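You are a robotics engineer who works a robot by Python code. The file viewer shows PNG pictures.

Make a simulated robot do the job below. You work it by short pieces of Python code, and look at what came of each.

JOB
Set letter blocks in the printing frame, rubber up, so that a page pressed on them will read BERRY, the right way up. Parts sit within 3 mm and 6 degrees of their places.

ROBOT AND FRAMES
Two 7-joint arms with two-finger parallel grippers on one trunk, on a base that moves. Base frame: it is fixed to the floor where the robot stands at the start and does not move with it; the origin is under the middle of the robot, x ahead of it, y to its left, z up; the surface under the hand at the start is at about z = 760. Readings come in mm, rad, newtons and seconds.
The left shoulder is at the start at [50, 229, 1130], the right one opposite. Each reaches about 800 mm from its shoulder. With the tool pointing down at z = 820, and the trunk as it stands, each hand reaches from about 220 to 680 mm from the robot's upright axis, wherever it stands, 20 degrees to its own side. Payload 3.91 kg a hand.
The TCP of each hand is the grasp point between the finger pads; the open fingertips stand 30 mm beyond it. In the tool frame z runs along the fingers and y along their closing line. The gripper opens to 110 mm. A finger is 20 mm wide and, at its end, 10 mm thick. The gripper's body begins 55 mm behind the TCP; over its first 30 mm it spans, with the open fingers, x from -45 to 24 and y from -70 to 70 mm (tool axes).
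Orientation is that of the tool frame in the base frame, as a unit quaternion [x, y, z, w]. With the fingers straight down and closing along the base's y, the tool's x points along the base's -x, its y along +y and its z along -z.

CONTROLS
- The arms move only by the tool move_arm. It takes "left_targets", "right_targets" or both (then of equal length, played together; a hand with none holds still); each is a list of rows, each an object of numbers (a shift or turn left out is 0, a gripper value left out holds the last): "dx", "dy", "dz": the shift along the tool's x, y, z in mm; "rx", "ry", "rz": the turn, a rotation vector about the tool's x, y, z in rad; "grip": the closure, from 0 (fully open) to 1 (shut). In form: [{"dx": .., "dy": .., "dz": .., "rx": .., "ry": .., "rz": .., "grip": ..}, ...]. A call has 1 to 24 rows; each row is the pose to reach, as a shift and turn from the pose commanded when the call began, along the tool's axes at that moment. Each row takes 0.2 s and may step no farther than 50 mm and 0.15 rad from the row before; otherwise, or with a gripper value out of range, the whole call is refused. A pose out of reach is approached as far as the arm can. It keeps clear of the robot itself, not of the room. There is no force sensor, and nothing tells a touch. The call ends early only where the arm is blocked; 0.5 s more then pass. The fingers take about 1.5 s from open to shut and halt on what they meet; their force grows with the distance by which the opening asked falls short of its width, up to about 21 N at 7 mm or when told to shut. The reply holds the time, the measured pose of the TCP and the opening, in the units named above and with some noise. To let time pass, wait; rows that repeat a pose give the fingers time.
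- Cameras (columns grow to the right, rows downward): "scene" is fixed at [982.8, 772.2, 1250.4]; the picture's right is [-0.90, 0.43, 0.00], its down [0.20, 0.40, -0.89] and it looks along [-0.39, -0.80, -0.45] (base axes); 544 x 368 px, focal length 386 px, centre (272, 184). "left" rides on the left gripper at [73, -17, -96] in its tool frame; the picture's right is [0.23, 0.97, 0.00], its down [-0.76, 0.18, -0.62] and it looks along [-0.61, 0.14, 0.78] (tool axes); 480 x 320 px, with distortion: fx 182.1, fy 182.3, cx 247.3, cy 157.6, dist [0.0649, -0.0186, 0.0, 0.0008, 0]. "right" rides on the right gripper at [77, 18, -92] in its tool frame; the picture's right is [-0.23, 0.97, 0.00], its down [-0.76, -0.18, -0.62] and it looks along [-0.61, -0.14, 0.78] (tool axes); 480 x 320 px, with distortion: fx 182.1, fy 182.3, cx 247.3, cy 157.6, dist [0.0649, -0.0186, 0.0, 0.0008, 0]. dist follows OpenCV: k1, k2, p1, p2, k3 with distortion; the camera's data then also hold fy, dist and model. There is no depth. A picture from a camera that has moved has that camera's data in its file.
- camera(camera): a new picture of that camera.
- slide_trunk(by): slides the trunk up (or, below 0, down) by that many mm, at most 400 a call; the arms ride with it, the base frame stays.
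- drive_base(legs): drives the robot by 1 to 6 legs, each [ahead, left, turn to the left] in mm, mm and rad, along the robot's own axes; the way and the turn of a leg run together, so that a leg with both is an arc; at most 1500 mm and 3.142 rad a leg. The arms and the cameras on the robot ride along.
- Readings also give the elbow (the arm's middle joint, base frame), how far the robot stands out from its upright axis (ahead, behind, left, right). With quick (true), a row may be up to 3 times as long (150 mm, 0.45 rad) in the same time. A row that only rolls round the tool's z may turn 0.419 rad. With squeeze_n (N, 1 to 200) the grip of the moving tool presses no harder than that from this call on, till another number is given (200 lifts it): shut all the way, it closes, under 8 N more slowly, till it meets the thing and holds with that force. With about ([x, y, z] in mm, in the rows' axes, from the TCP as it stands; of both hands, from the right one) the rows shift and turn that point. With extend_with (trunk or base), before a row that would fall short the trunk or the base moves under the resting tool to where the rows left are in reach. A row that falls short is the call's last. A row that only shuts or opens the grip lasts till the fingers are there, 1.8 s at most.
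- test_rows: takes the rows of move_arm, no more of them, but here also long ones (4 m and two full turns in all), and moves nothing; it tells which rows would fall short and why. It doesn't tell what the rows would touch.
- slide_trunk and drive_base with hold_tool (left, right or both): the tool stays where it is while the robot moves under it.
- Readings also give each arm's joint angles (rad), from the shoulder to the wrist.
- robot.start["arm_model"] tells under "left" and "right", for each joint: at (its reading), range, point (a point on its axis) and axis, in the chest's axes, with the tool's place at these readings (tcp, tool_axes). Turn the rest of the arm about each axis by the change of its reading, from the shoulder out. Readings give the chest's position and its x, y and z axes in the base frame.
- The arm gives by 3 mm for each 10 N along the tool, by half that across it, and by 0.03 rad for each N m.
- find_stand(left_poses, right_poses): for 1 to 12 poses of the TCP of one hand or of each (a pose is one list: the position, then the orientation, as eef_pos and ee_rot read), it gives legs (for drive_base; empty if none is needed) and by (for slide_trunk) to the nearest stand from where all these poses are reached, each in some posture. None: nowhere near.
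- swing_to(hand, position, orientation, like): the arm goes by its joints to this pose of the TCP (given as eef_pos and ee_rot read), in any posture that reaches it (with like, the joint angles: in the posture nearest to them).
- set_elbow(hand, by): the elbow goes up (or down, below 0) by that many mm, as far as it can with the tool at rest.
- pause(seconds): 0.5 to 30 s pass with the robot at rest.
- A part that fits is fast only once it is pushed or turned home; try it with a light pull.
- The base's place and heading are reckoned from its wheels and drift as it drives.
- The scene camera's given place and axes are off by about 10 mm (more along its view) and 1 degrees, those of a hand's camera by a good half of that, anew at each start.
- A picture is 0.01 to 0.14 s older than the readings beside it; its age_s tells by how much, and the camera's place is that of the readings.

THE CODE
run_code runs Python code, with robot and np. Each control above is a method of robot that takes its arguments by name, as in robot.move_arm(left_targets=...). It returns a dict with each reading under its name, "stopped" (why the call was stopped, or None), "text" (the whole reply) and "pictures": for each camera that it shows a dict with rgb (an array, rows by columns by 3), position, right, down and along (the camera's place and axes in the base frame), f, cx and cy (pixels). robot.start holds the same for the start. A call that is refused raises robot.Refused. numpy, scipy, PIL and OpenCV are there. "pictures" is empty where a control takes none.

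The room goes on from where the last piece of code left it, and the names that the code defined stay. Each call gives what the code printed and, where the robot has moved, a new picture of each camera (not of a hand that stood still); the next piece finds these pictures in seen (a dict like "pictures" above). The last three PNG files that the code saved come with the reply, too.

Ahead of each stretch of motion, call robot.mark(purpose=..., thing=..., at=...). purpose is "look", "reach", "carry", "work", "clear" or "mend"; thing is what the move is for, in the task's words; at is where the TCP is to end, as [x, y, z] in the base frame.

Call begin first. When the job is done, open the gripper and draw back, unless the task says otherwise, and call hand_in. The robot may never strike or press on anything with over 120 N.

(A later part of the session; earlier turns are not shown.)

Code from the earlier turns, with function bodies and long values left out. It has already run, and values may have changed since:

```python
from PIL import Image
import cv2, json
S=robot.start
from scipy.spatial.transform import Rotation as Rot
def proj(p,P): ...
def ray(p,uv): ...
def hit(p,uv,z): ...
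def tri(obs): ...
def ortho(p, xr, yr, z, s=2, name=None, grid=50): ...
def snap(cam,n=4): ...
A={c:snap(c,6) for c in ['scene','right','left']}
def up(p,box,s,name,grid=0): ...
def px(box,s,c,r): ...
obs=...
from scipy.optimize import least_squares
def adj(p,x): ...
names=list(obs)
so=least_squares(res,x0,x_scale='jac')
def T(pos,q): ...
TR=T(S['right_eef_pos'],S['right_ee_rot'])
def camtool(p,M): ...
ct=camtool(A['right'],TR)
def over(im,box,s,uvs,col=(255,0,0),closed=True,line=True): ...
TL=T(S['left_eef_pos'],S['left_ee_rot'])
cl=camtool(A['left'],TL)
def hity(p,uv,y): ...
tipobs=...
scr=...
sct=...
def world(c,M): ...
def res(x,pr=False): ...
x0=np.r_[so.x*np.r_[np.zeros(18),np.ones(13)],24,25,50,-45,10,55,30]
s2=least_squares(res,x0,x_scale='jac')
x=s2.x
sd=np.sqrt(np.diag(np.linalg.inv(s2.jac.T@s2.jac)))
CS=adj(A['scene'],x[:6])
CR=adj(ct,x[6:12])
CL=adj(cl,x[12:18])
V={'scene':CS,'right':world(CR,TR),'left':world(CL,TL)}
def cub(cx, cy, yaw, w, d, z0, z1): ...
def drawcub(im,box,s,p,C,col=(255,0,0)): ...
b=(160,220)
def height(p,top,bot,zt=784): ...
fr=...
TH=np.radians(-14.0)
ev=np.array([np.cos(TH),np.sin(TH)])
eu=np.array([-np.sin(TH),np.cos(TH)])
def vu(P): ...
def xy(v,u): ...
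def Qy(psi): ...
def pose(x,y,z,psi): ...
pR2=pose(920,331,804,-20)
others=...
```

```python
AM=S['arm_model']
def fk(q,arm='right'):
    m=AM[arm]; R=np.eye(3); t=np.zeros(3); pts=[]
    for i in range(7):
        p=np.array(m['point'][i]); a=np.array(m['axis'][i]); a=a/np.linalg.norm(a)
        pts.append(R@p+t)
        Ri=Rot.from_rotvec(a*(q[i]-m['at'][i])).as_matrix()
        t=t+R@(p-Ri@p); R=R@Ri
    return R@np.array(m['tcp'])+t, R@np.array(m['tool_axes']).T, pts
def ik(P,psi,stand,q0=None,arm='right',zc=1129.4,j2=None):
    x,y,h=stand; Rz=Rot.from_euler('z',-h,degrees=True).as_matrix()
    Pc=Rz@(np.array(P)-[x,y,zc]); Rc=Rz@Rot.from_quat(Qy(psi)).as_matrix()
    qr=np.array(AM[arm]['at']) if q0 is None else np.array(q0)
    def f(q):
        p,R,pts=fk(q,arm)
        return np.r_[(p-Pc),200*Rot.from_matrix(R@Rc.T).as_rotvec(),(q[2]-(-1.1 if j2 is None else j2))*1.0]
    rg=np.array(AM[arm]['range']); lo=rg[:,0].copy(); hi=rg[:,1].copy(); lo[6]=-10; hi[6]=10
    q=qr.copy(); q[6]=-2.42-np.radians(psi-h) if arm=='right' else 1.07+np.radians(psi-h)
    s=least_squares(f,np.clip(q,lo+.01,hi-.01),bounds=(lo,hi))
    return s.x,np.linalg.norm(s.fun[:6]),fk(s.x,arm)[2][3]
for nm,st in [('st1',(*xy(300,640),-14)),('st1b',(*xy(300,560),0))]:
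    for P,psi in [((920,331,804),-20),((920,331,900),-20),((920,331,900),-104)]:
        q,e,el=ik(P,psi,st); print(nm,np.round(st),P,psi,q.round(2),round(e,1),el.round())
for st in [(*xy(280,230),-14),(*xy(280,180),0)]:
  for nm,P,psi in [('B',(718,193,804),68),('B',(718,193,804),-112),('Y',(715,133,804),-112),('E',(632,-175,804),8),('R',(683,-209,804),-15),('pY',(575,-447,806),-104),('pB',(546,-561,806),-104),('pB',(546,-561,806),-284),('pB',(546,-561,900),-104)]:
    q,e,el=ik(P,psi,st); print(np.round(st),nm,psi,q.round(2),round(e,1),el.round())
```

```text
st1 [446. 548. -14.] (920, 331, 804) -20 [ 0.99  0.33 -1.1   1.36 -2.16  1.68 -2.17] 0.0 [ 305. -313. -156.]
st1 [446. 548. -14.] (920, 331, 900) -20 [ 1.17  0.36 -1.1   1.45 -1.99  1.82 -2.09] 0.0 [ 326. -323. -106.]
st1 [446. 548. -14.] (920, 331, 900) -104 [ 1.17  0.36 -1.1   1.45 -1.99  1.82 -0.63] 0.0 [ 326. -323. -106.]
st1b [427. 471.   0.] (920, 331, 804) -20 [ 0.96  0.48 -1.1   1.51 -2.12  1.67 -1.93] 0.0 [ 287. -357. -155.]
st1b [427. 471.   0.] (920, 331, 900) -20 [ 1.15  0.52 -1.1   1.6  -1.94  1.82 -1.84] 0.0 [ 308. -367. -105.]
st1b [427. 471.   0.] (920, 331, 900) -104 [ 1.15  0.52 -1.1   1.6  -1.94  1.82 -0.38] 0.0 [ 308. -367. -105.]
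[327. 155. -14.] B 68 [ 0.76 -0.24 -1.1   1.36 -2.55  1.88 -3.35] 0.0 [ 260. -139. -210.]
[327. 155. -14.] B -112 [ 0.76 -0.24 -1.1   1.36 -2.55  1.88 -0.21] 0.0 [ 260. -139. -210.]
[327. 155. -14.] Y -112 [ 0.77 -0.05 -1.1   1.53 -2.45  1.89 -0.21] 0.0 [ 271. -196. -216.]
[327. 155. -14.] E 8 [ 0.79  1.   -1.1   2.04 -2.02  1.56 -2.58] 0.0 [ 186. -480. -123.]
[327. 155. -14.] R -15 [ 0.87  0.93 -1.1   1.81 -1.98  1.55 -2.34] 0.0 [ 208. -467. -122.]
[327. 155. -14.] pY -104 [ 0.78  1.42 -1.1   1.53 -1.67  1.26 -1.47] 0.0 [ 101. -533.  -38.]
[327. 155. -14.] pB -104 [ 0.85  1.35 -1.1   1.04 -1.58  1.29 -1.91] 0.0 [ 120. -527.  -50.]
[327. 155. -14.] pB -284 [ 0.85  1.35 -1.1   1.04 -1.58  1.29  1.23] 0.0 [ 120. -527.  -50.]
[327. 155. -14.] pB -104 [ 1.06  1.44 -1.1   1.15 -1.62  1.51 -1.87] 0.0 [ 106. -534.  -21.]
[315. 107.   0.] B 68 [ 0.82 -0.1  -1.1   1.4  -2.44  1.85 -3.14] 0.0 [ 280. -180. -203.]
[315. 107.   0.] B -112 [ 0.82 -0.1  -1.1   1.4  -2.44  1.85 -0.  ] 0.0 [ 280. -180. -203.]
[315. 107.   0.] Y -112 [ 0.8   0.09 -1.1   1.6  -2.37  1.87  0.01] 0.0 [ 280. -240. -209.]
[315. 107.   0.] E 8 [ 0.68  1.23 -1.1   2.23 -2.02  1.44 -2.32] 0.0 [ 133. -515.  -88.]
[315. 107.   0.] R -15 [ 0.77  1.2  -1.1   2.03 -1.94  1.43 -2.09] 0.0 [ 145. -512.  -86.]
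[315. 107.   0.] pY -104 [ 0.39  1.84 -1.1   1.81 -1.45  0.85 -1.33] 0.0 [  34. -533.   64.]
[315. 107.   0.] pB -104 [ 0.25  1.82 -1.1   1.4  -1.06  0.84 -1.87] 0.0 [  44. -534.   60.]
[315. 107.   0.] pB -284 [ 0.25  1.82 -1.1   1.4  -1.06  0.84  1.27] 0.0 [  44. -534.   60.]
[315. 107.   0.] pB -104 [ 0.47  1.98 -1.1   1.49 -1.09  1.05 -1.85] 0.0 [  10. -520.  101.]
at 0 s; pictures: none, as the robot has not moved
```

```python
P=hit(V['left'],(385,150),0); print('table leg',P.round(),vu(P).round())
tgt=xy(290,455); print(tgt)
robot.mark(purpose='reach',thing='letter block R (far left)',at=[920,331,804])
x0,y0,h0=S['robot x, y, heading']
r=robot.drive_base(legs=[[float(tgt[0]-x0),float(tgt[1]-y0),0.0]])
print(r['text']); last=r
```

```text
table leg [ 979. 1288.    0.] [ 638. 1487.]
[391.46022312 371.32720573]
time_s: 3.9
left_eef_pos: [867.1, 501.8, 1029.1]
left_ee_rot: [0.0, 1.0, -0.001, 0.0]
left_width: 110.0
left_joint angles: [1.489, 0.539, -1.178, 1.634, 1.52, -1.925, 1.073]
left_elbow: [718.4, 739.3, 1115.8]
right_eef_pos: [903.4, 117.6, 1101.4]
right_ee_rot: [0.001, 1.0, 0.001, 0.0]
right_width: 110.0
right_joint angles: [1.772, 0.724, -1.358, 1.405, -1.473, 1.934, -2.424]
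right_elbow: [676.2, -53.4, 1185.4]
trunk travel left (down, up): [-350.0, 153.0]
robot x, y, heading: [387.8, 367.8, -0.001]
stands out: [562.0, 295.0, 443.0, 487.0]
chest position: [389.9, 368.7, 1130.6]
chest axes: [[1.0, 0.0004, 0.0003], [-0.0004, 1.0, 0.0], [-0.0003, 0.0, 1.0]]
at 4 s; pictures: scene, right, left
```

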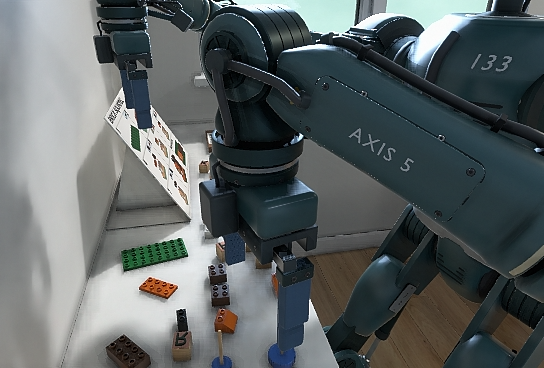

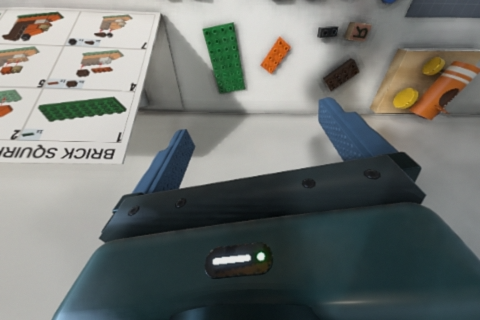

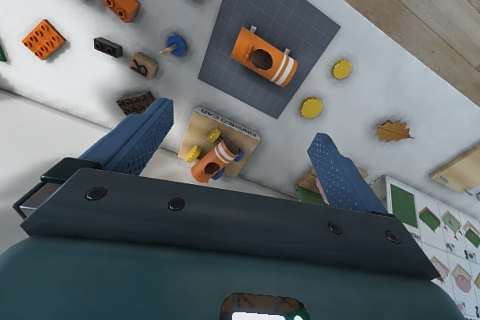

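```python
def Tof(r,arm='right'): return T(r[arm+'_eef_pos'],r[arm+'_ee_rot'])
for arm,c0 in [('right',ct),('left',cl)]:
    c=camtool(seen[arm],Tof(last,arm)); print(arm,c['position'].round(2),c0['position'].round(2),c['right'].round(4),c0['right'].round(4),seen[arm]['position'])
B1={c:snap(c,4) for c in ['right','left']}
print(B1['right']['position'],B1['left']['position'])
def frame_of(p):
    M=np.eye(4); R=np.stack([p['right'],p['down'],p['along']],1); U,_,Vt=np.linalg.svd(R); M[:3,:3]=U@Vt; M[:3,3]=p['position']; return M
def toolpose(p,c0): return frame_of(p)@np.linalg.inv(frame_of(c0))
def cal(p,arm='right'):
    c0,C=(ct,CR) if arm=='right' else (cl,CL)
    q=world(C,toolpose(p,c0)); q['rgb']=p['rgb']; return q
v1=cal(B1['right']); v2=cal(B1['left'],'left')
a=ortho(v1,(860,990),(250,420),784,5,None,grid=20); b=ortho(v2,(860,990),(250,420),784,5,None,grid=20)
Image.fromarray(np.hstack([a,b])).save('a.png')
```

```text
right [ 76.24  18.13 -91.66] [ 77.24  19.33 -91.56] [-0.2263  0.9741  0.0007] [-0.2266  0.974   0.0024] [ 827.2  135.7 1193.1]
left [ 72.3  -14.89 -95.47] [ 71.2  -17.19 -95.97] [ 0.23    0.9732 -0.0008] [ 0.2294  0.9734 -0.0025] [ 794.8  487.1 1124.6]
[ 827.2  135.7 1193.1] [ 794.8  487.1 1124.6]
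at 4 s; pictures: a.png
```

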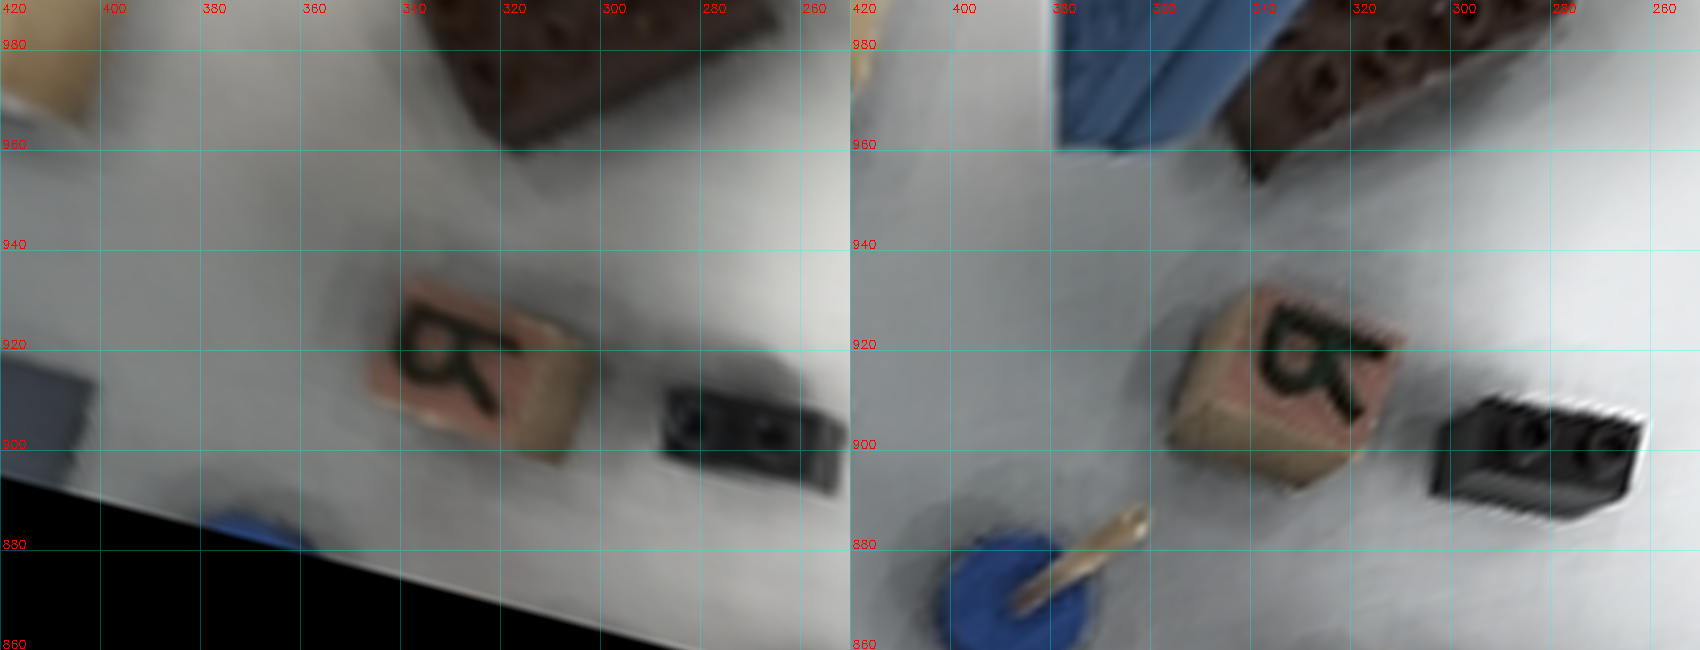

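```python
from scipy.interpolate import BSpline
from scipy.spatial.transform import Slerp
LOG=[]   # (reading, camera picture) pairs
def psi_of(M):
    y=M[:3,1]; return np.degrees(np.arctan2(y[1],y[0]))-90
def Rpsi(psi): return Rot.from_quat(Qy(psi)).as_matrix()
def plan(M0,ctrl,psi1,psi0=None,n=None,grip=None,g0=None,step=42,rstep=0.135,rwin=(0,1),gwin=(0,0.8),ease=0.22):
    """B-spline through control polygon ctrl (starts at M0); yaw goes from psi0 to psi1"""
    p0=psi_of(M0)
    if psi0 is not None: p0+=360*np.round((psi0-p0)/360)
    C=np.vstack([M0[:3,3],np.array(ctrl,float)]); k=min(2,len(C)-1); m=len(C)
    kn=np.r_[np.zeros(k),np.linspace(0,1,m-k+1),np.ones(k)]
    pts=BSpline(kn,C,k)(np.linspace(0,1,800)); sl=np.r_[0,np.cumsum(np.linalg.norm(np.diff(pts,axis=0),axis=1))]; L=sl[-1]
    tilt=Rot.from_matrix(M0[:3,:3]@Rpsi(p0).T).as_rotvec()
    tt=np.linspace(0,1,1001); v=np.clip(np.minimum(tt,1-tt)/ease,0,1)*0.85+0.15; ss=np.r_[0,np.cumsum((v[1:]+v[:-1])/2)]; ss/=ss[-1]
    def sm(t,w): 
        return np.interp(np.clip((t-w[0])/(w[1]-w[0]),0,1),tt,ss)
    for N in ([n] if n else range(2,60)):
        t=np.arange(0,N+1)/N; s=np.interp(t,tt,ss)*L; a=sm(t,rwin)
        if n or (np.diff(s).max()<=step and np.abs(np.diff(a)*np.radians(psi1-p0)).max()<=rstep): break
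    rows=[];W=[]
    for i in range(1,N+1):
        P=np.array([np.interp(s[i],sl,pts[:,j]) for j in range(3)]) if L>1e-6 else C[0]
        R=Rot.from_rotvec(tilt*(1-t[i])).as_matrix()@Rpsi(p0+(psi1-p0)*a[i])
        d=M0[:3,:3].T@(P-M0[:3,3]); rv=Rot.from_matrix(M0[:3,:3].T@R).as_rotvec()
        row=dict(zip(['dx','dy','dz','rx','ry','rz'],[round(float(z),4) for z in np.r_[d,rv]]))
        if grip is not None: row['grip']=round(float(grip if g0 is None else g0+(grip-g0)*sm(t[i],gwin)),4)
        rows.append(row); W.append(np.r_[P,p0+(psi1-p0)*a[i]])
    return rows,np.array(W)
MR=toolpose(B1['right'],ct); ML=toolpose(B1['left'],cl)
rowsR,W=plan(MR,[(908,200,1010),(917,329,930),(917,329,862)],-20,n=12,grip=0.58,g0=0)
rowsL,WL=plan(ML,[(790,720,1030),(700,800,980)],0,n=12)
print(W.round(),WL.round())
print(robot.test_rows(left_targets=rowsL,right_targets=rowsR)['text'])
```

```text
[[ 905.  124. 1094.   -1.]
 [ 905.  138. 1078.   -2.]
 [ 906.  161. 1056.   -4.]
 [ 908.  185. 1032.   -6.]
 [ 909.  210. 1010.   -8.]
 [ 911.  237.  989.  -10.]
 [ 913.  265.  970.  -12.]
 [ 914.  292.  949.  -14.]
 [ 916.  313.  923.  -16.]
 [ 917.  325.  894.  -18.]
 [ 917.  329.  873.  -19.]
 [ 917.  329.  862.  -20.]] [[ 862.  514. 1029.    0.]
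 [ 854.  536. 1028.    0.]
 [ 842.  567. 1028.    0.]
 [ 829.  600. 1026.    0.]
 [ 814.  632. 1024.    0.]
 [ 798.  664. 1020.    0.]
 [ 781.  695. 1016.    0.]
 [ 763.  725. 1009.    0.]
 [ 743.  753. 1001.    0.]
 [ 722.  778.  992.    0.]
 [ 708.  793.  984.    0.]
 [ 700.  800.  980.    0.]]
every row is in reach
at 4 s; pictures: scene
```

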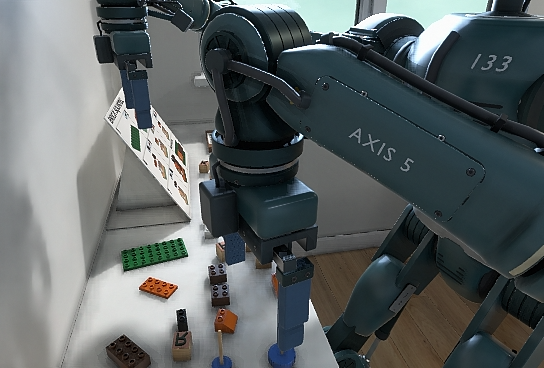

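```python
GIV=[]
def show(r):
    print({k:r[k] for k in ['stopped','time_s','right_eef_pos','right_ee_rot','right_width','right_joint angles','right_elbow','chest position','robot x, y, heading'] if k in r})
def look(r,n=4):
    p=snap('right',n); c=camtool(p,Tof(r)); GIV.append(frame_of(c))
    M=toolpose(p,ct); print('cam-derived TCP',M[:3,3].round(1),'psi',round(psi_of(M),2),'z axis',M[:3,2].round(4),'| eef',r['right_eef_pos'],round(psi_of(Tof(r)),2),'| mount',c['position'].round(1))
    return p
robot.mark(purpose='reach',thing='letter block R (far left)',at=[917,329,804])
last=robot.move_arm(left_targets=rowsL,right_targets=rowsR); show(last); print(last['left_eef_pos'],last['left_elbow'],last['stands out'],list(last['pictures']))
VW={}; VW['R2h']=look(last)
ortho(cal(VW['R2h']),(860,990),(250,420),784,6,'a.png',grid=20)
```

```text
{'stopped': None, 'time_s': 6.9, 'right_eef_pos': [915.5, 330.2, 861.7], 'right_ee_rot': [0.172, 0.985, -0.002, 0.003], 'right_width': 46.2, 'right_joint angles': [1.443, 0.234, -1.639, 1.248, -1.663, 1.442, -1.772], 'right_elbow': [742.9, 86.9, 1092.6], 'chest position': [390.8, 369.2, 1132.3], 'robot x, y, heading': [388.0, 368.0, -0.001]}
[702.5, 798.7, 980.5] [423.0, 908.8, 1137.9] [573.0, 295.0, 599.0, 345.0] []
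cam-derived TCP [915.5 328.5 860.6] psi -19.91 z axis [ 0.0058 -0.0046 -1.    ] | eef [915.5, 330.2, 861.7] -19.81 | mount [ 76.7  17.8 -90.5]
at 7 s; pictures: scene, right, left, a.png
```

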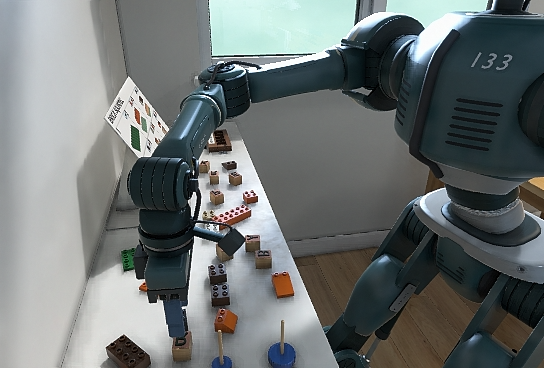

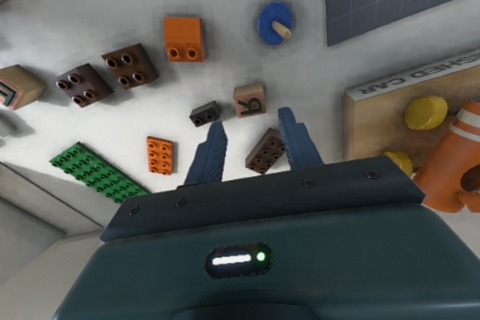

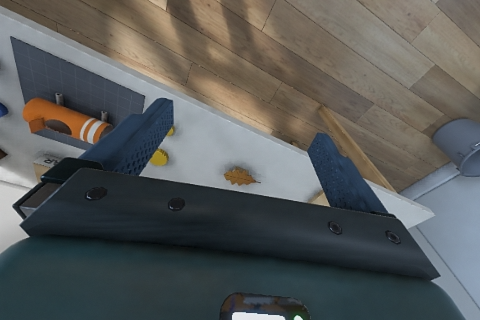

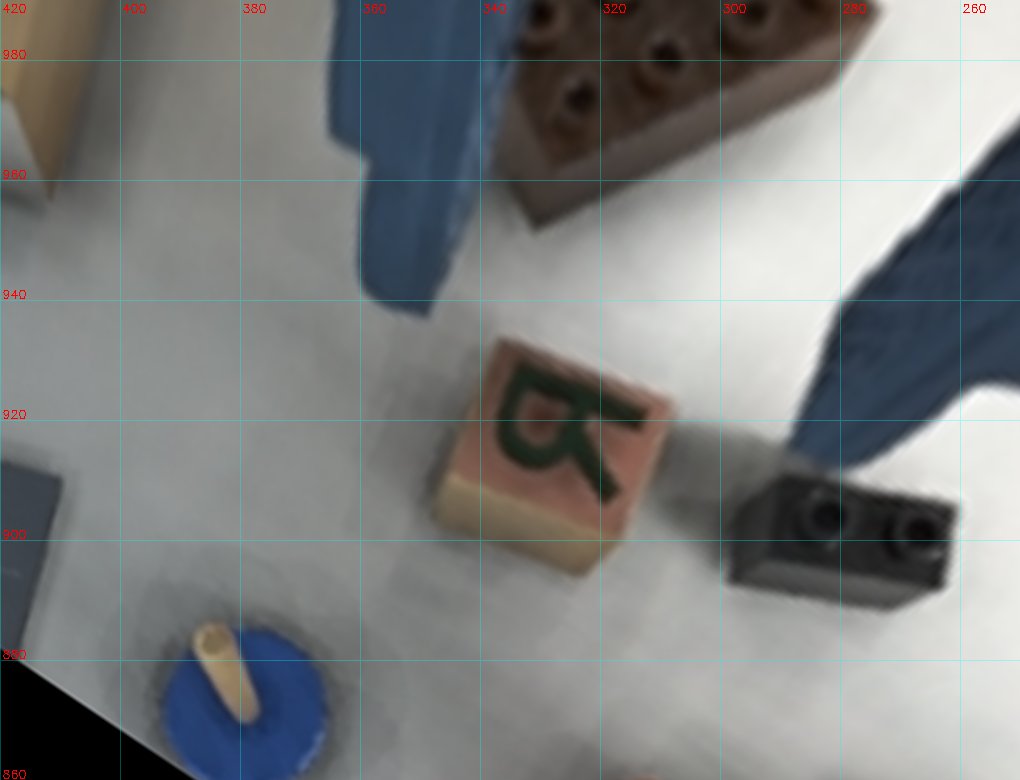

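```python
from scipy.ndimage import map_coordinates, gaussian_filter
def meas_seg(p,P0_,P1_,rng=2.5,margin=1.8,spacing=1.5,mask=None,ming=4,sign=0,chan=None):
    """sub-pixel edge points along projected segment"""
    if '_f' not in p: p['_f']=p['rgb'].astype(float)
    img=p['_f']
    a,b=proj(p,P0_),proj(p,P1_); L=np.linalg.norm(b-a)
    if L<2*margin+1: return np.zeros((0,2))
    ts=np.linspace(margin/L,1-margin/L,max(2,int((L-2*margin)/spacing)+1))
    P=np.array(P0_)[None]+ts[:,None]*(np.array(P1_)-P0_)[None]
    uv=proj(p,P); tg=proj(p,P+1e-3*(np.array(P1_)-P0_))-uv; tg/=np.linalg.norm(tg,axis=1,keepdims=True); nr=np.stack([-tg[:,1],tg[:,0]],1)
    ss=np.arange(-rng-0.6,rng+0.61,0.1); out=[]
    for u,t_,n_ in zip(uv,tg,nr):
        if not(3<u[0]<img.shape[1]-4 and 3<u[1]<img.shape[0]-4): continue
        if mask is not None and mask[int(round(u[1])),int(round(u[0]))]: continue
        q=u[None,None]+ss[:,None,None]*n_+np.array([-.7,0,.7])[None,:,None]*t_
        x0,y0=np.floor(u).astype(int)-10; x0=max(x0,0); y0=max(y0,0); sub=img[y0:y0+22,x0:x0+22]
        pr=np.stack([map_coordinates(sub[...,c],[q[...,1]-y0,q[...,0]-x0],order=3,mode='nearest').mean(1) for c in range(3)],1)
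        d=pr[12:]-pr[:-12]; sc=ss[6:-6]
        g=np.linalg.norm(d,axis=1) if chan is None else (np.abs(d@chan) if sign==0 else sign*(d@chan))
        i=np.argmax(g*np.exp(-0.5*(sc/(rng*1.0))**2))
        while 0<i<len(g)-1 and (g[i+1]>g[i] or g[i-1]>g[i]): i+=1 if g[i+1]>g[i] else -1
        if i in(0,len(g)-1) or g[i]<ming: continue
        out.append(u+sc[i]*n_)
    return np.array(out).reshape(-1,2)
def unit_rays(p,uv):
    q=dict(p); q.update(right=np.array([1.,0,0]),down=np.array([0,1.,0]),along=np.array([0,0,1.])); return ray(q,uv)
def line_res(p,rc,P0_,P1_):
    R=np.stack([p['right'],p['down'],p['along']]); n=np.cross(R@(P0_-p['position']),R@(P1_-p['position']))
    return (rc@n)/rc[:,2]/np.hypot(n[0],n[1])*p['f']
def cub_edges(C,cam,internal=False):
    faces=[(0,1,2,3),(0,1,5,4),(1,2,6,5),(2,3,7,6),(3,0,4,7),(4,5,6,7)]; c=C.mean(0); cnt={}
    for f in faces:
        fc=C[list(f)].mean(0)
        if (fc-c)@(cam-fc)>0:
            for i in range(4): e=tuple(sorted((f[i],f[(i+1)%4]))); cnt[e]=cnt.get(e,0)+1
    return [e for e,n in cnt.items() if n==1 or internal]
def panel(p,Cs,pts=None,size=420,pad=8):
    uv=proj(p,np.vstack(Cs)); c=(uv.min(0)+uv.max(0))/2; h=int((uv.max(0)-uv.min(0)).max()/2+pad)
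    s=max(1,size//(2*h)); box=(int(c[0])-h,int(c[1])-h,int(c[0])+h,int(c[1])+h)
    im=up(p,box,s,None,10)
    for C in Cs:
        for e in cub_edges(C,p['position'],True): over(im,box,s,proj(p,C[list(e)]),(255,0,0),closed=False)
    if pts is not None:
        for q in pts: cv2.circle(im,tuple(np.round((q-np.array(box[:2])+0.5)*s-0.5).astype(int)),2,(0,255,0),-1)
    out=np.zeros((size,size,3),np.uint8); out[:im.shape[0],:im.shape[1]]=im[:size,:size]; return out
VW['R2h_scene']=snap('scene',4)
C=cub(917.3,326.8,69.7,24,30.4,759,785)
sc=dict(CS); sc['rgb']=VW['R2h_scene']['rgb']
ims=[panel(q,[C],size=520) for q in [cal(VW['R2h']),v1,v2]]
Image.fromarray(np.hstack(ims)).save('a.png')
up(VW['R2h'],(195,75,305,175),10,'b.png',10)
up(sc,(150,290,220,368),12,'c.png',10)
```

```text
at 7 s; pictures: a.png, b.png, c.png
```

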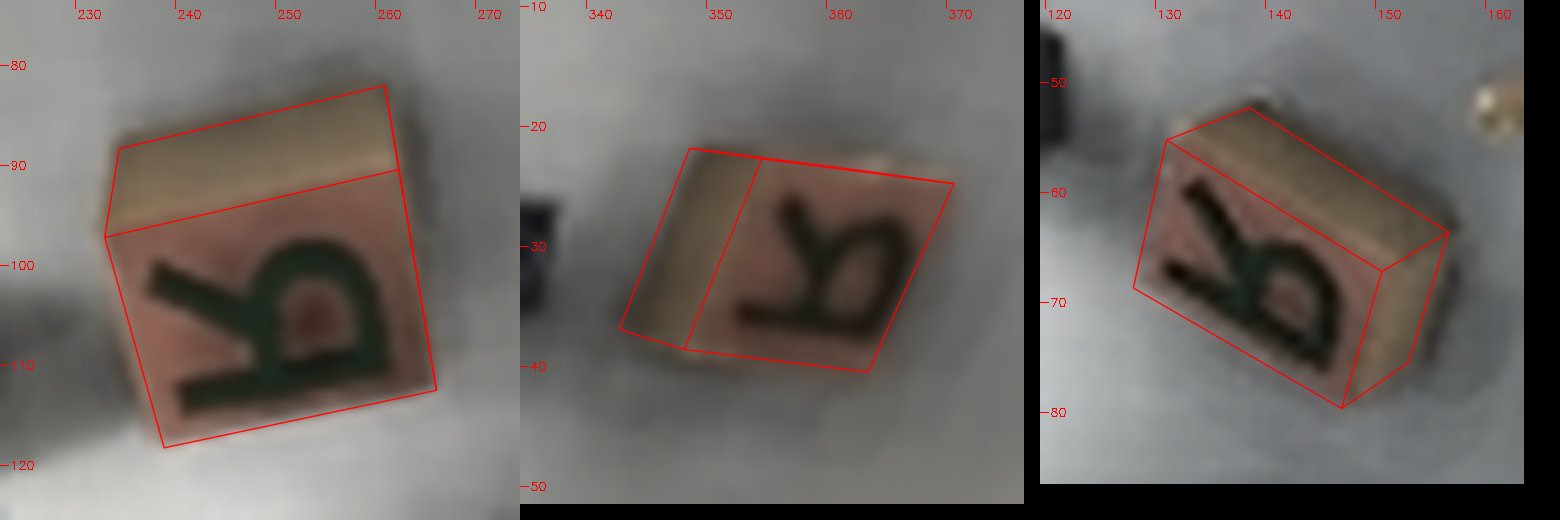

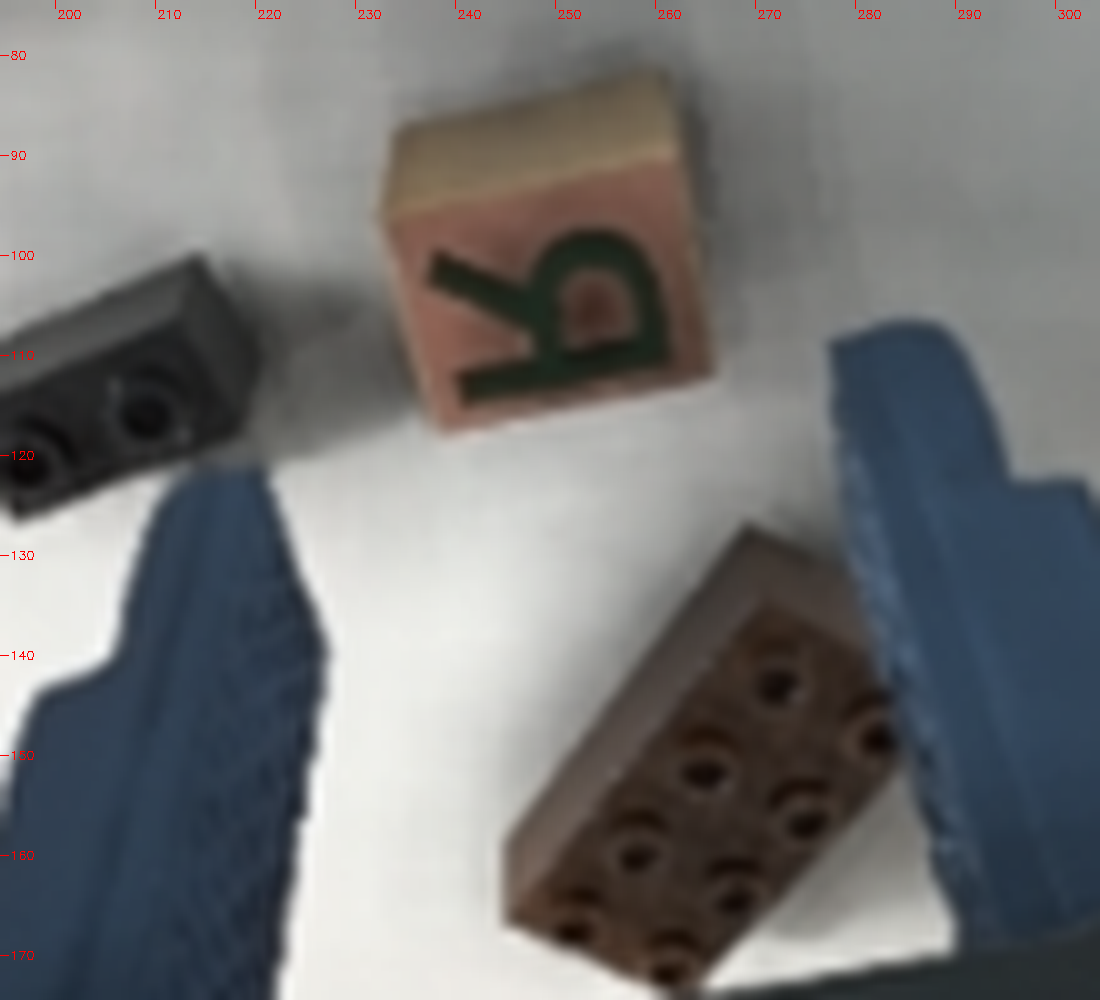

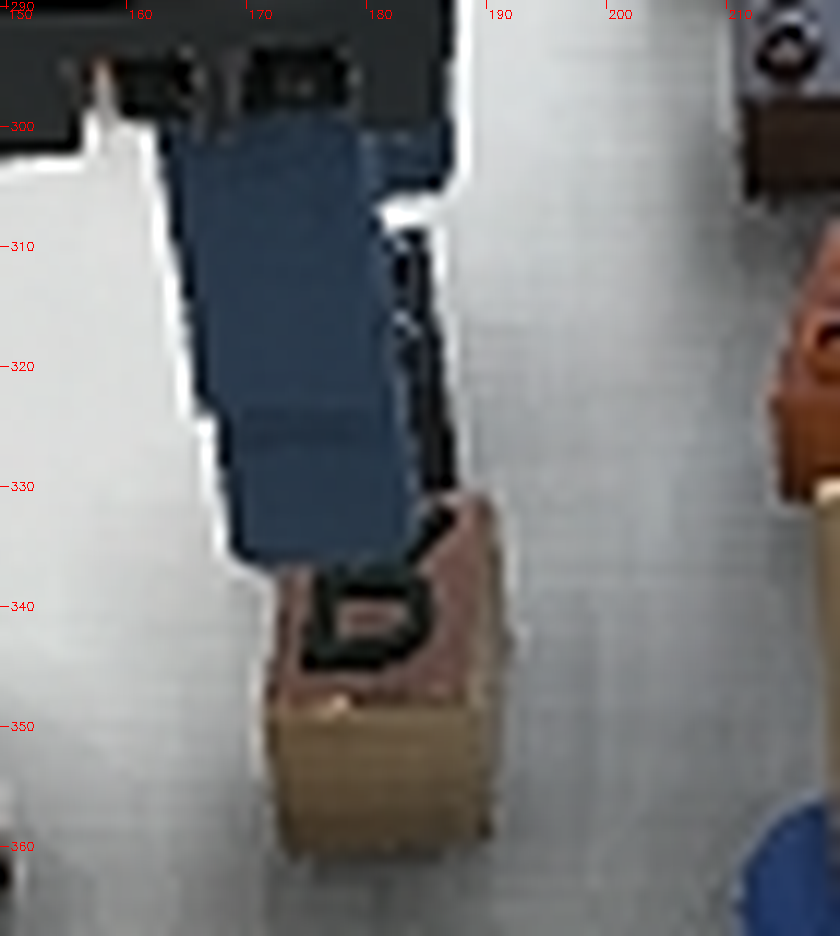

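```python
GIV+= [frame_of(ct),frame_of(camtool(B1['right'],T([903.4,117.6,1101.4],[0.001,1.0,0.001,0.0])))]
def upd_mount():
    global ctm
    G=np.array(GIV); R=Rot.from_matrix(G[:,:3,:3]).mean().as_matrix()
    ctm=dict(ct); ctm.update(position=G[:,:3,3].mean(0),right=R[:,0],down=R[:,1],along=R[:,2])
upd_mount(); print(ctm['position'])
M=toolpose(VW['R2h'],ct)
rows,W=plan(M,[(917.3,326.5,830),(917.3,326.5,805)],-20.3,n=5)
last=robot.move_arm(right_targets=rows); show(last)
VW['R2d']=look(last)
up(VW['R2d'],(195,85,305,185),9,'a.png',10)
```

```text
[ 76.72636     18.42325176 -91.22849276]
{'stopped': None, 'time_s': 8.3, 'right_eef_pos': [918.2, 327.0, 805.3], 'right_ee_rot': [0.177, 0.984, -0.002, -0.005], 'right_width': 46.2, 'right_joint angles': [1.353, 0.202, -1.676, 1.154, -1.703, 1.358, -1.808], 'right_elbow': [737.1, 96.7, 1063.4], 'chest position': [390.7, 369.2, 1132.4], 'robot x, y, heading': [388.0, 368.0, -0.001]}
cam-derived TCP [919.  326.7 805.2] psi -20.39 z axis [-0.0061  0.0007 -1.    ] | eef [918.2, 327.0, 805.3] -20.39 | mount [ 76.7  19.  -91.3]
at 8 s; pictures: scene, right, a.png
```

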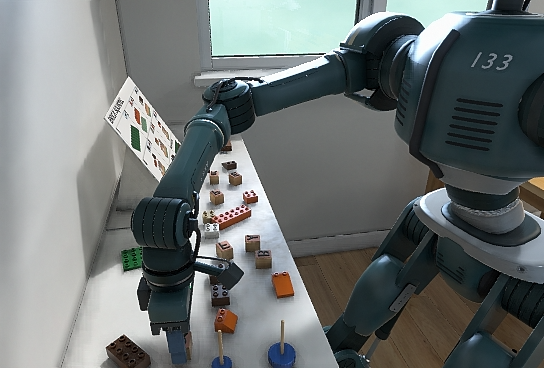

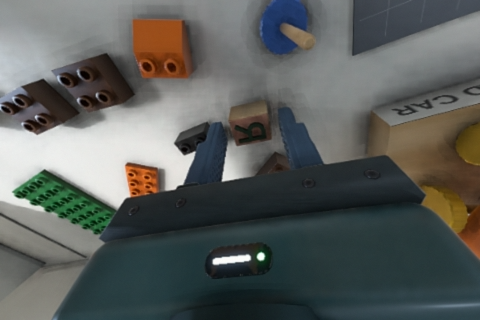

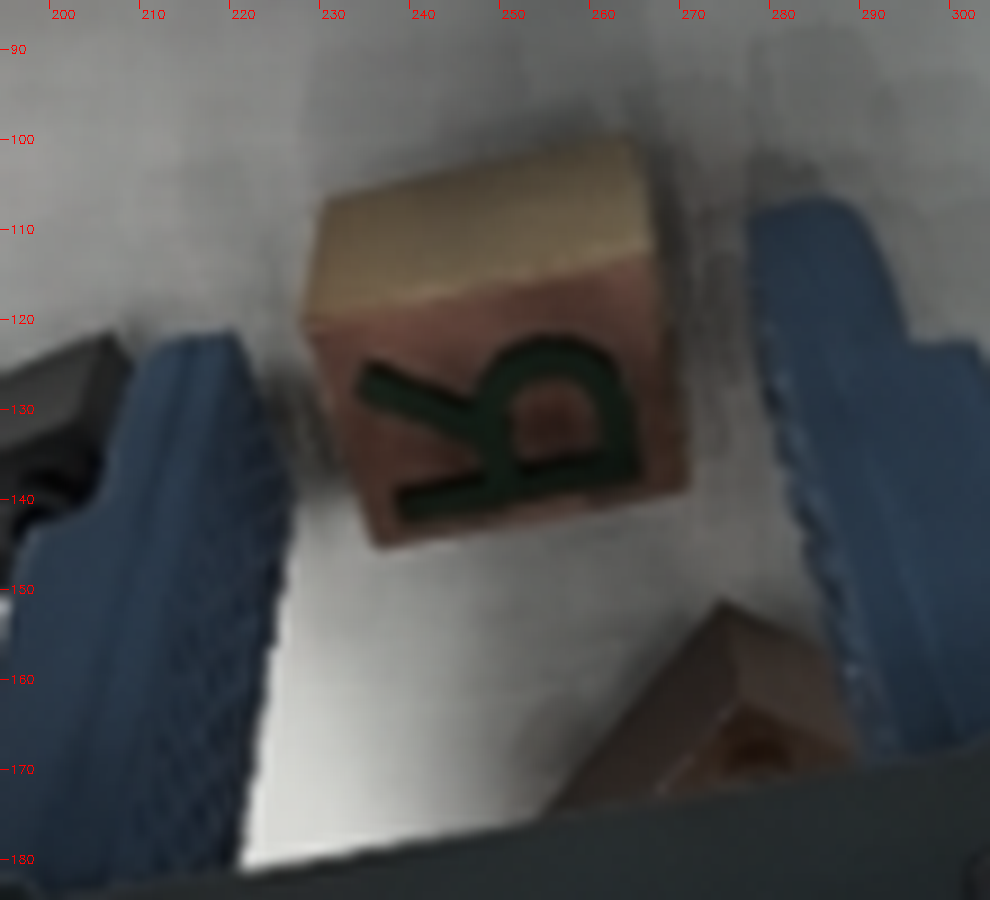

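```python
def bluemask(p,d=2):
    f=p['rgb'].astype(float); m=(f[...,2]>f[...,0]*1.25+6)
    return cv2.dilate(m.astype(np.uint8),np.ones((2*d+1,2*d+1),np.uint8))>0
def fit_block(views,x0,free,it=4,internal=True,rng=2.0,prior=None,usemask=True):
    # x: cx,cy,yaw,w,d,z0,z1
    x=np.array(x0,float)
    for k in range(it):
        C=cub(*x); O=[]
        for p in views:
            m=bluemask(p,1) if usemask else None
            for e in cub_edges(C,p['position'],internal):
                uv=meas_seg(p,C[e[0]],C[e[1]],rng=rng if k<2 else 1.2,mask=m)
                if len(uv): O.append((p,e,uv,unit_rays(p,uv)))
        def f(z):
            y=x.copy(); y[free]=z; C=cub(*y)
            return np.concatenate([line_res(p,rc,C[e[0]],C[e[1]]) for p,e,uv,rc in O])
        s=least_squares(f,x[free],loss='soft_l1',f_scale=0.3); x[free]=s.x
    return x,np.sqrt(np.mean(s.fun**2)),[np.vstack([uv for q,e,uv,rc in O if q is p]) for p in views]
vs=[cal(VW['R2h']),cal(VW['R2d'])]
x,rms,pts=fit_block(vs,[917.3,326.5,69.7,24,30.4,759,785],[0,1,2,3,4,5,6]); print(x.round(2),rms)
Image.fromarray(np.hstack([panel(p,[cub(*x)],q,size=700) for p,q in zip(vs,pts)])).save('a.png')
for v in vs:
    x,rms,pts=fit_block([v],[917.3,326.5,69.7,24,30.4,759,785],[0,1,2,3,4,5]); print(x.round(2),rms)
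```

```text
[913.37 329.55  69.33  22.61  28.71 769.01 795.03] 0.4166889650276988
[916.88 326.61  69.11  24.23  31.46 756.12 785.  ] 0.29774452512796584
[918.4  326.65  69.58  24.22  31.46 756.84 785.  ] 0.38222638791328906
at 8 s; pictures: a.png
```

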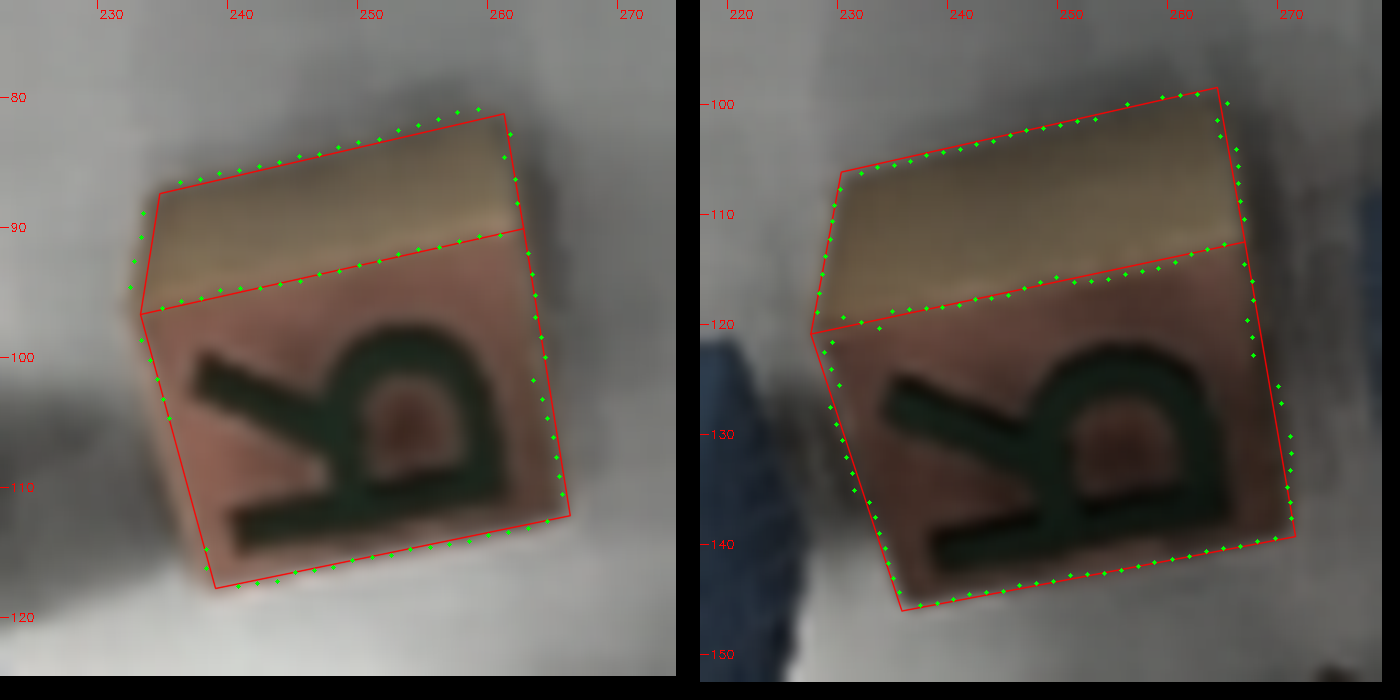

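```python
last=robot.move_arm(right_targets=[{'grip':1.0}]); show(last)
VW['R2g']=look(last)
def intool(p):
    q=dict(CR); q['rgb']=p['rgb']; return q
# tool frame flipped so that z is up: X=-x, Y=y, Z=-z
FL=np.diag([-1.,1,-1,1])
def inflip(p):
    q=world(CR,FL); q['rgb']=p['rgb']; return q
v=inflip(VW['R2g'])
x,rms,pts=fit_block([v],[0,0,90,24.2,31.5,-48,-20],[0,1,2,3,5]); print(x.round(2),rms)
Image.fromarray(panel(v,[cub(*x)],pts[0],size=900,pad=20)).save('a.png')
```

```text
{'stopped': None, 'time_s': 9.1, 'right_eef_pos': [917.9, 326.7, 805.2], 'right_ee_rot': [0.177, 0.984, -0.002, -0.005], 'right_width': 30.9, 'right_joint angles': [1.353, 0.204, -1.676, 1.157, -1.703, 1.358, -1.806], 'right_elbow': [737.1, 96.7, 1063.4], 'chest position': [390.7, 369.3, 1132.3], 'robot x, y, heading': [388.0, 368.0, -0.001]}
cam-derived TCP [918.6 326.5 805.1] psi -20.36 z axis [-0.0061  0.0009 -1.    ] | eef [917.9, 326.7, 805.2] -20.39 | mount [ 76.8  18.9 -91.3]
[ -0.08  -0.07  90.43  23.95  31.5  -48.51 -20.  ] 0.3140878903190814
at 9 s; pictures: scene, right, a.png
```

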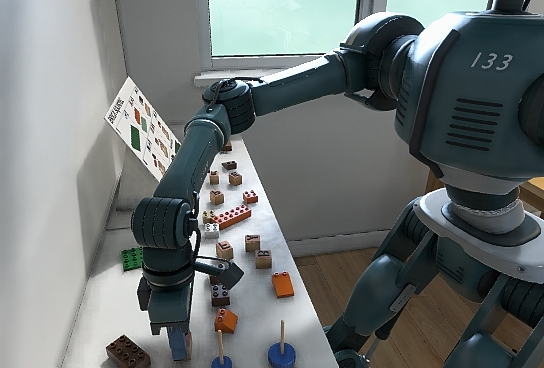

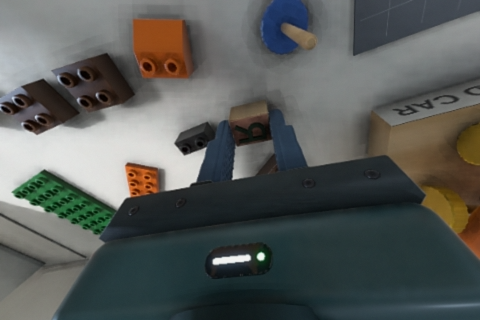

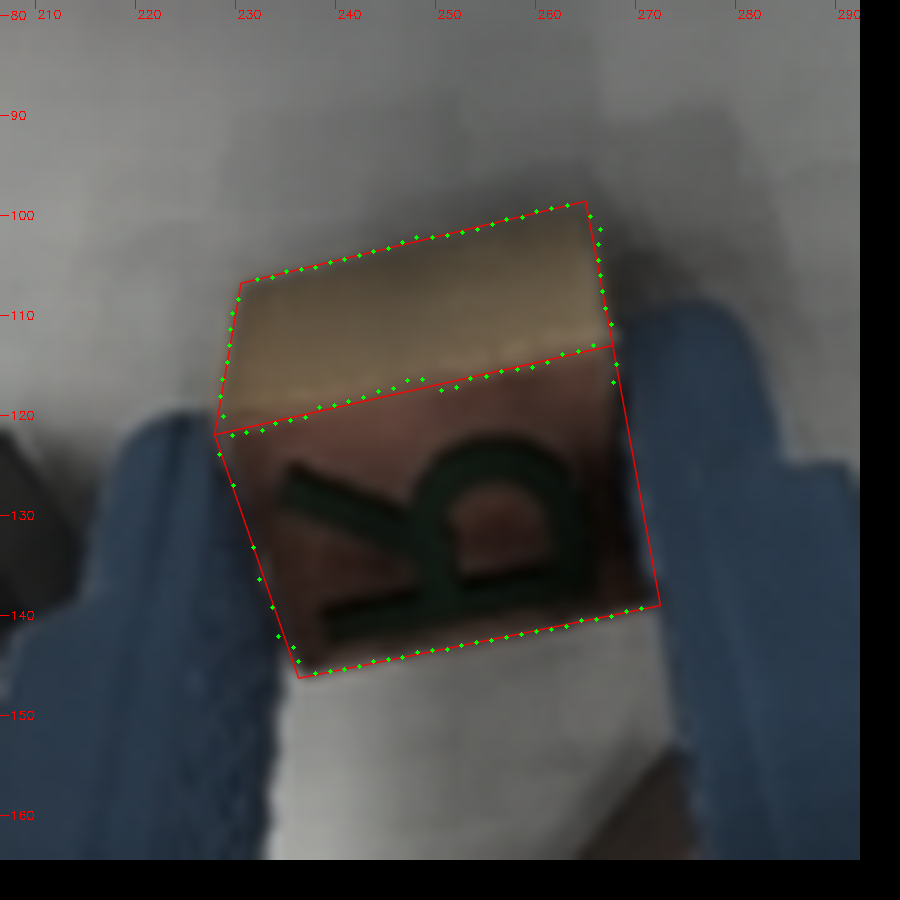

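```python
M=toolpose(VW['R2g'],ct)
robot.mark(purpose='carry',thing='letter block R to the third pocket of the printing frame',at=[561,-504,808])
rows,W=plan(M,[(918,327,885),(880,270,905),(*xy(675,200),900)],-104,rwin=(0.15,1)); print(len(rows)); print(W.round())
t=robot.test_rows(right_targets=rows)['text']; print(t)
if t.startswith('every'):
    last=robot.move_arm(right_targets=rows); show(last)
    VW['c1']=look(last)
    v=inflip(VW['c1'])
    x,rms,pts=fit_block([v],[0,0,90,24.2,31.5,-48,-20],[0,1,2,3,5]); print(x.round(2),rms)
    Image.fromarray(panel(v,[cub(*x)],pts[0],size=600,pad=20)).save('a.png')
    if last['stopped'] is None and abs(last['right_width']-31)<2:
        x0,y0,h0=last['robot x, y, heading']; tg=xy(280,190)
        last=robot.drive_base(legs=[[float(tg[0]-x0),float(tg[1]-y0),0.0]]); show(last)
        VW['c2']=look(last)
```

```text
16
[[ 918.  326.  814.  -20.]
 [ 918.  326.  831.  -20.]
 [ 915.  323.  856.  -21.]
 [ 908.  311.  885.  -25.]
 [ 891.  287.  897.  -31.]
 [ 871.  260.  900.  -38.]
 [ 852.  233.  901.  -46.]
 [ 832.  206.  901.  -53.]
 [ 812.  179.  902.  -61.]
 [ 793.  152.  902.  -68.]
 [ 773.  125.  901.  -76.]
 [ 753.   98.  901.  -83.]
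 [ 734.   72.  901.  -91.]
 [ 719.   52.  900.  -97.]
 [ 709.   38.  900. -102.]
 [ 703.   31.  900. -104.]]
every row is in reach
{'stopped': None, 'time_s': 12.7, 'right_eef_pos': [703.2, 31.7, 900.1], 'right_ee_rot': [0.787, 0.617, 0.001, 0.0], 'right_width': 30.9, 'right_joint angles': [1.449, 1.506, -1.604, 2.3, -1.684, 1.457, -0.527], 'right_elbow': [483.7, -169.2, 1127.8], 'chest position': [389.7, 369.4, 1131.1], 'robot x, y, heading': [388.0, 368.0, -0.001]}
cam-derived TCP [701.7  32.9 900. ] psi -104.1 z axis [ 0.0047 -0.0018 -1.    ] | eef [703.2, 31.7, 900.1] -103.81 | mount [ 78.2  17.6 -91.4]
[ -0.06  -0.17  90.44  23.8   31.5  -49.08 -20.  ] 0.3330722874419246
{'stopped': None, 'time_s': 15.7, 'right_eef_pos': [633.6, -216.8, 900.4], 'right_ee_rot': [0.787, 0.617, 0.001, 0.001], 'right_width': 30.9, 'right_joint angles': [1.449, 1.506, -1.604, 2.3, -1.682, 1.459, -0.529], 'right_elbow': [412.4, -417.6, 1125.2], 'chest position': [321.8, 121.1, 1130.4], 'robot x, y, heading': [322.7, 122.3, 0.001]}
cam-derived TCP [ 629.9 -217.6  901.1] psi -103.98 z axis [ 0.0046 -0.0026 -1.    ] | eef [633.6, -216.8, 900.4] -103.81 | mount [ 75.7  16.  -92.2]
at 16 s; pictures: scene, right, left, a.png
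```

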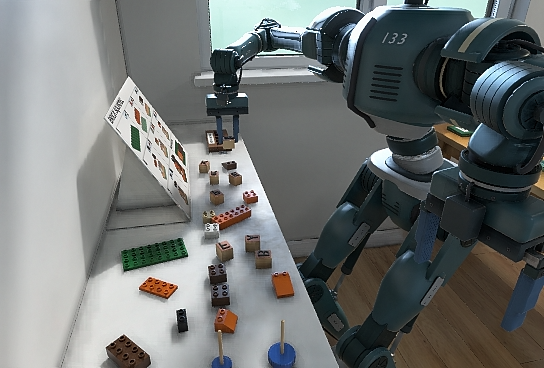

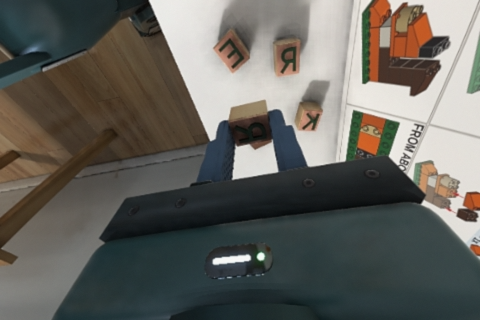

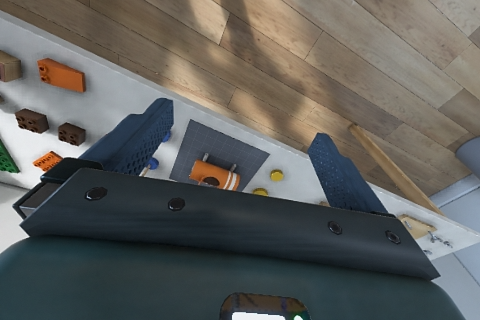

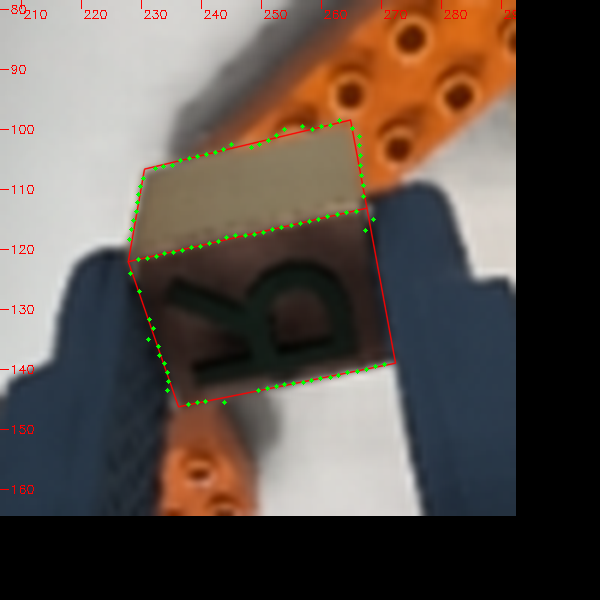

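```python
upd_mount(); print(ctm['position'])
def cal(p,arm='right'):
    c0,C=(ctm,CR) if arm=='right' else (cl,CL)
    q=world(C,toolpose(p,c0)); q['rgb']=p['rgb']; return q
v=cal(VW['c2'])
ortho(v,(580,760),(-330,-130),785,5,'a.png',grid=20)
BL={}; ims=[]
for nm,x0 in {'E':[631.6,-174.6,98],'R1':[683.2,-209,75],'K':[684.9,-292.5,60]}.items():
    x,rms,pts=fit_block([v],x0+[24,31.5,756.5,785],[0,1,2],rng=4,it=3)
    x,rms,pts=fit_block([v],x,[0,1,2,3,4]); print(nm,x.round(2),rms); BL[nm]=x
    ims.append(panel(v,[cub(*x)],pts[0],size=500))
Image.fromarray(np.hstack(ims)).save('b.png')
```

```text
[ 76.78223402  18.10396596 -91.41367721]
E [ 630.67 -173.63  102.08   24.65   31.68  756.5   785.  ] 0.27417684088944827
R1 [ 682.05 -207.54   70.68   25.63   30.32  756.5   785.  ] 0.3858600540791786
K [ 682.99 -290.53   58.16   22.26   29.19  756.5   785.  ] 0.46068708413134973
at 16 s; pictures: a.png, b.png
```

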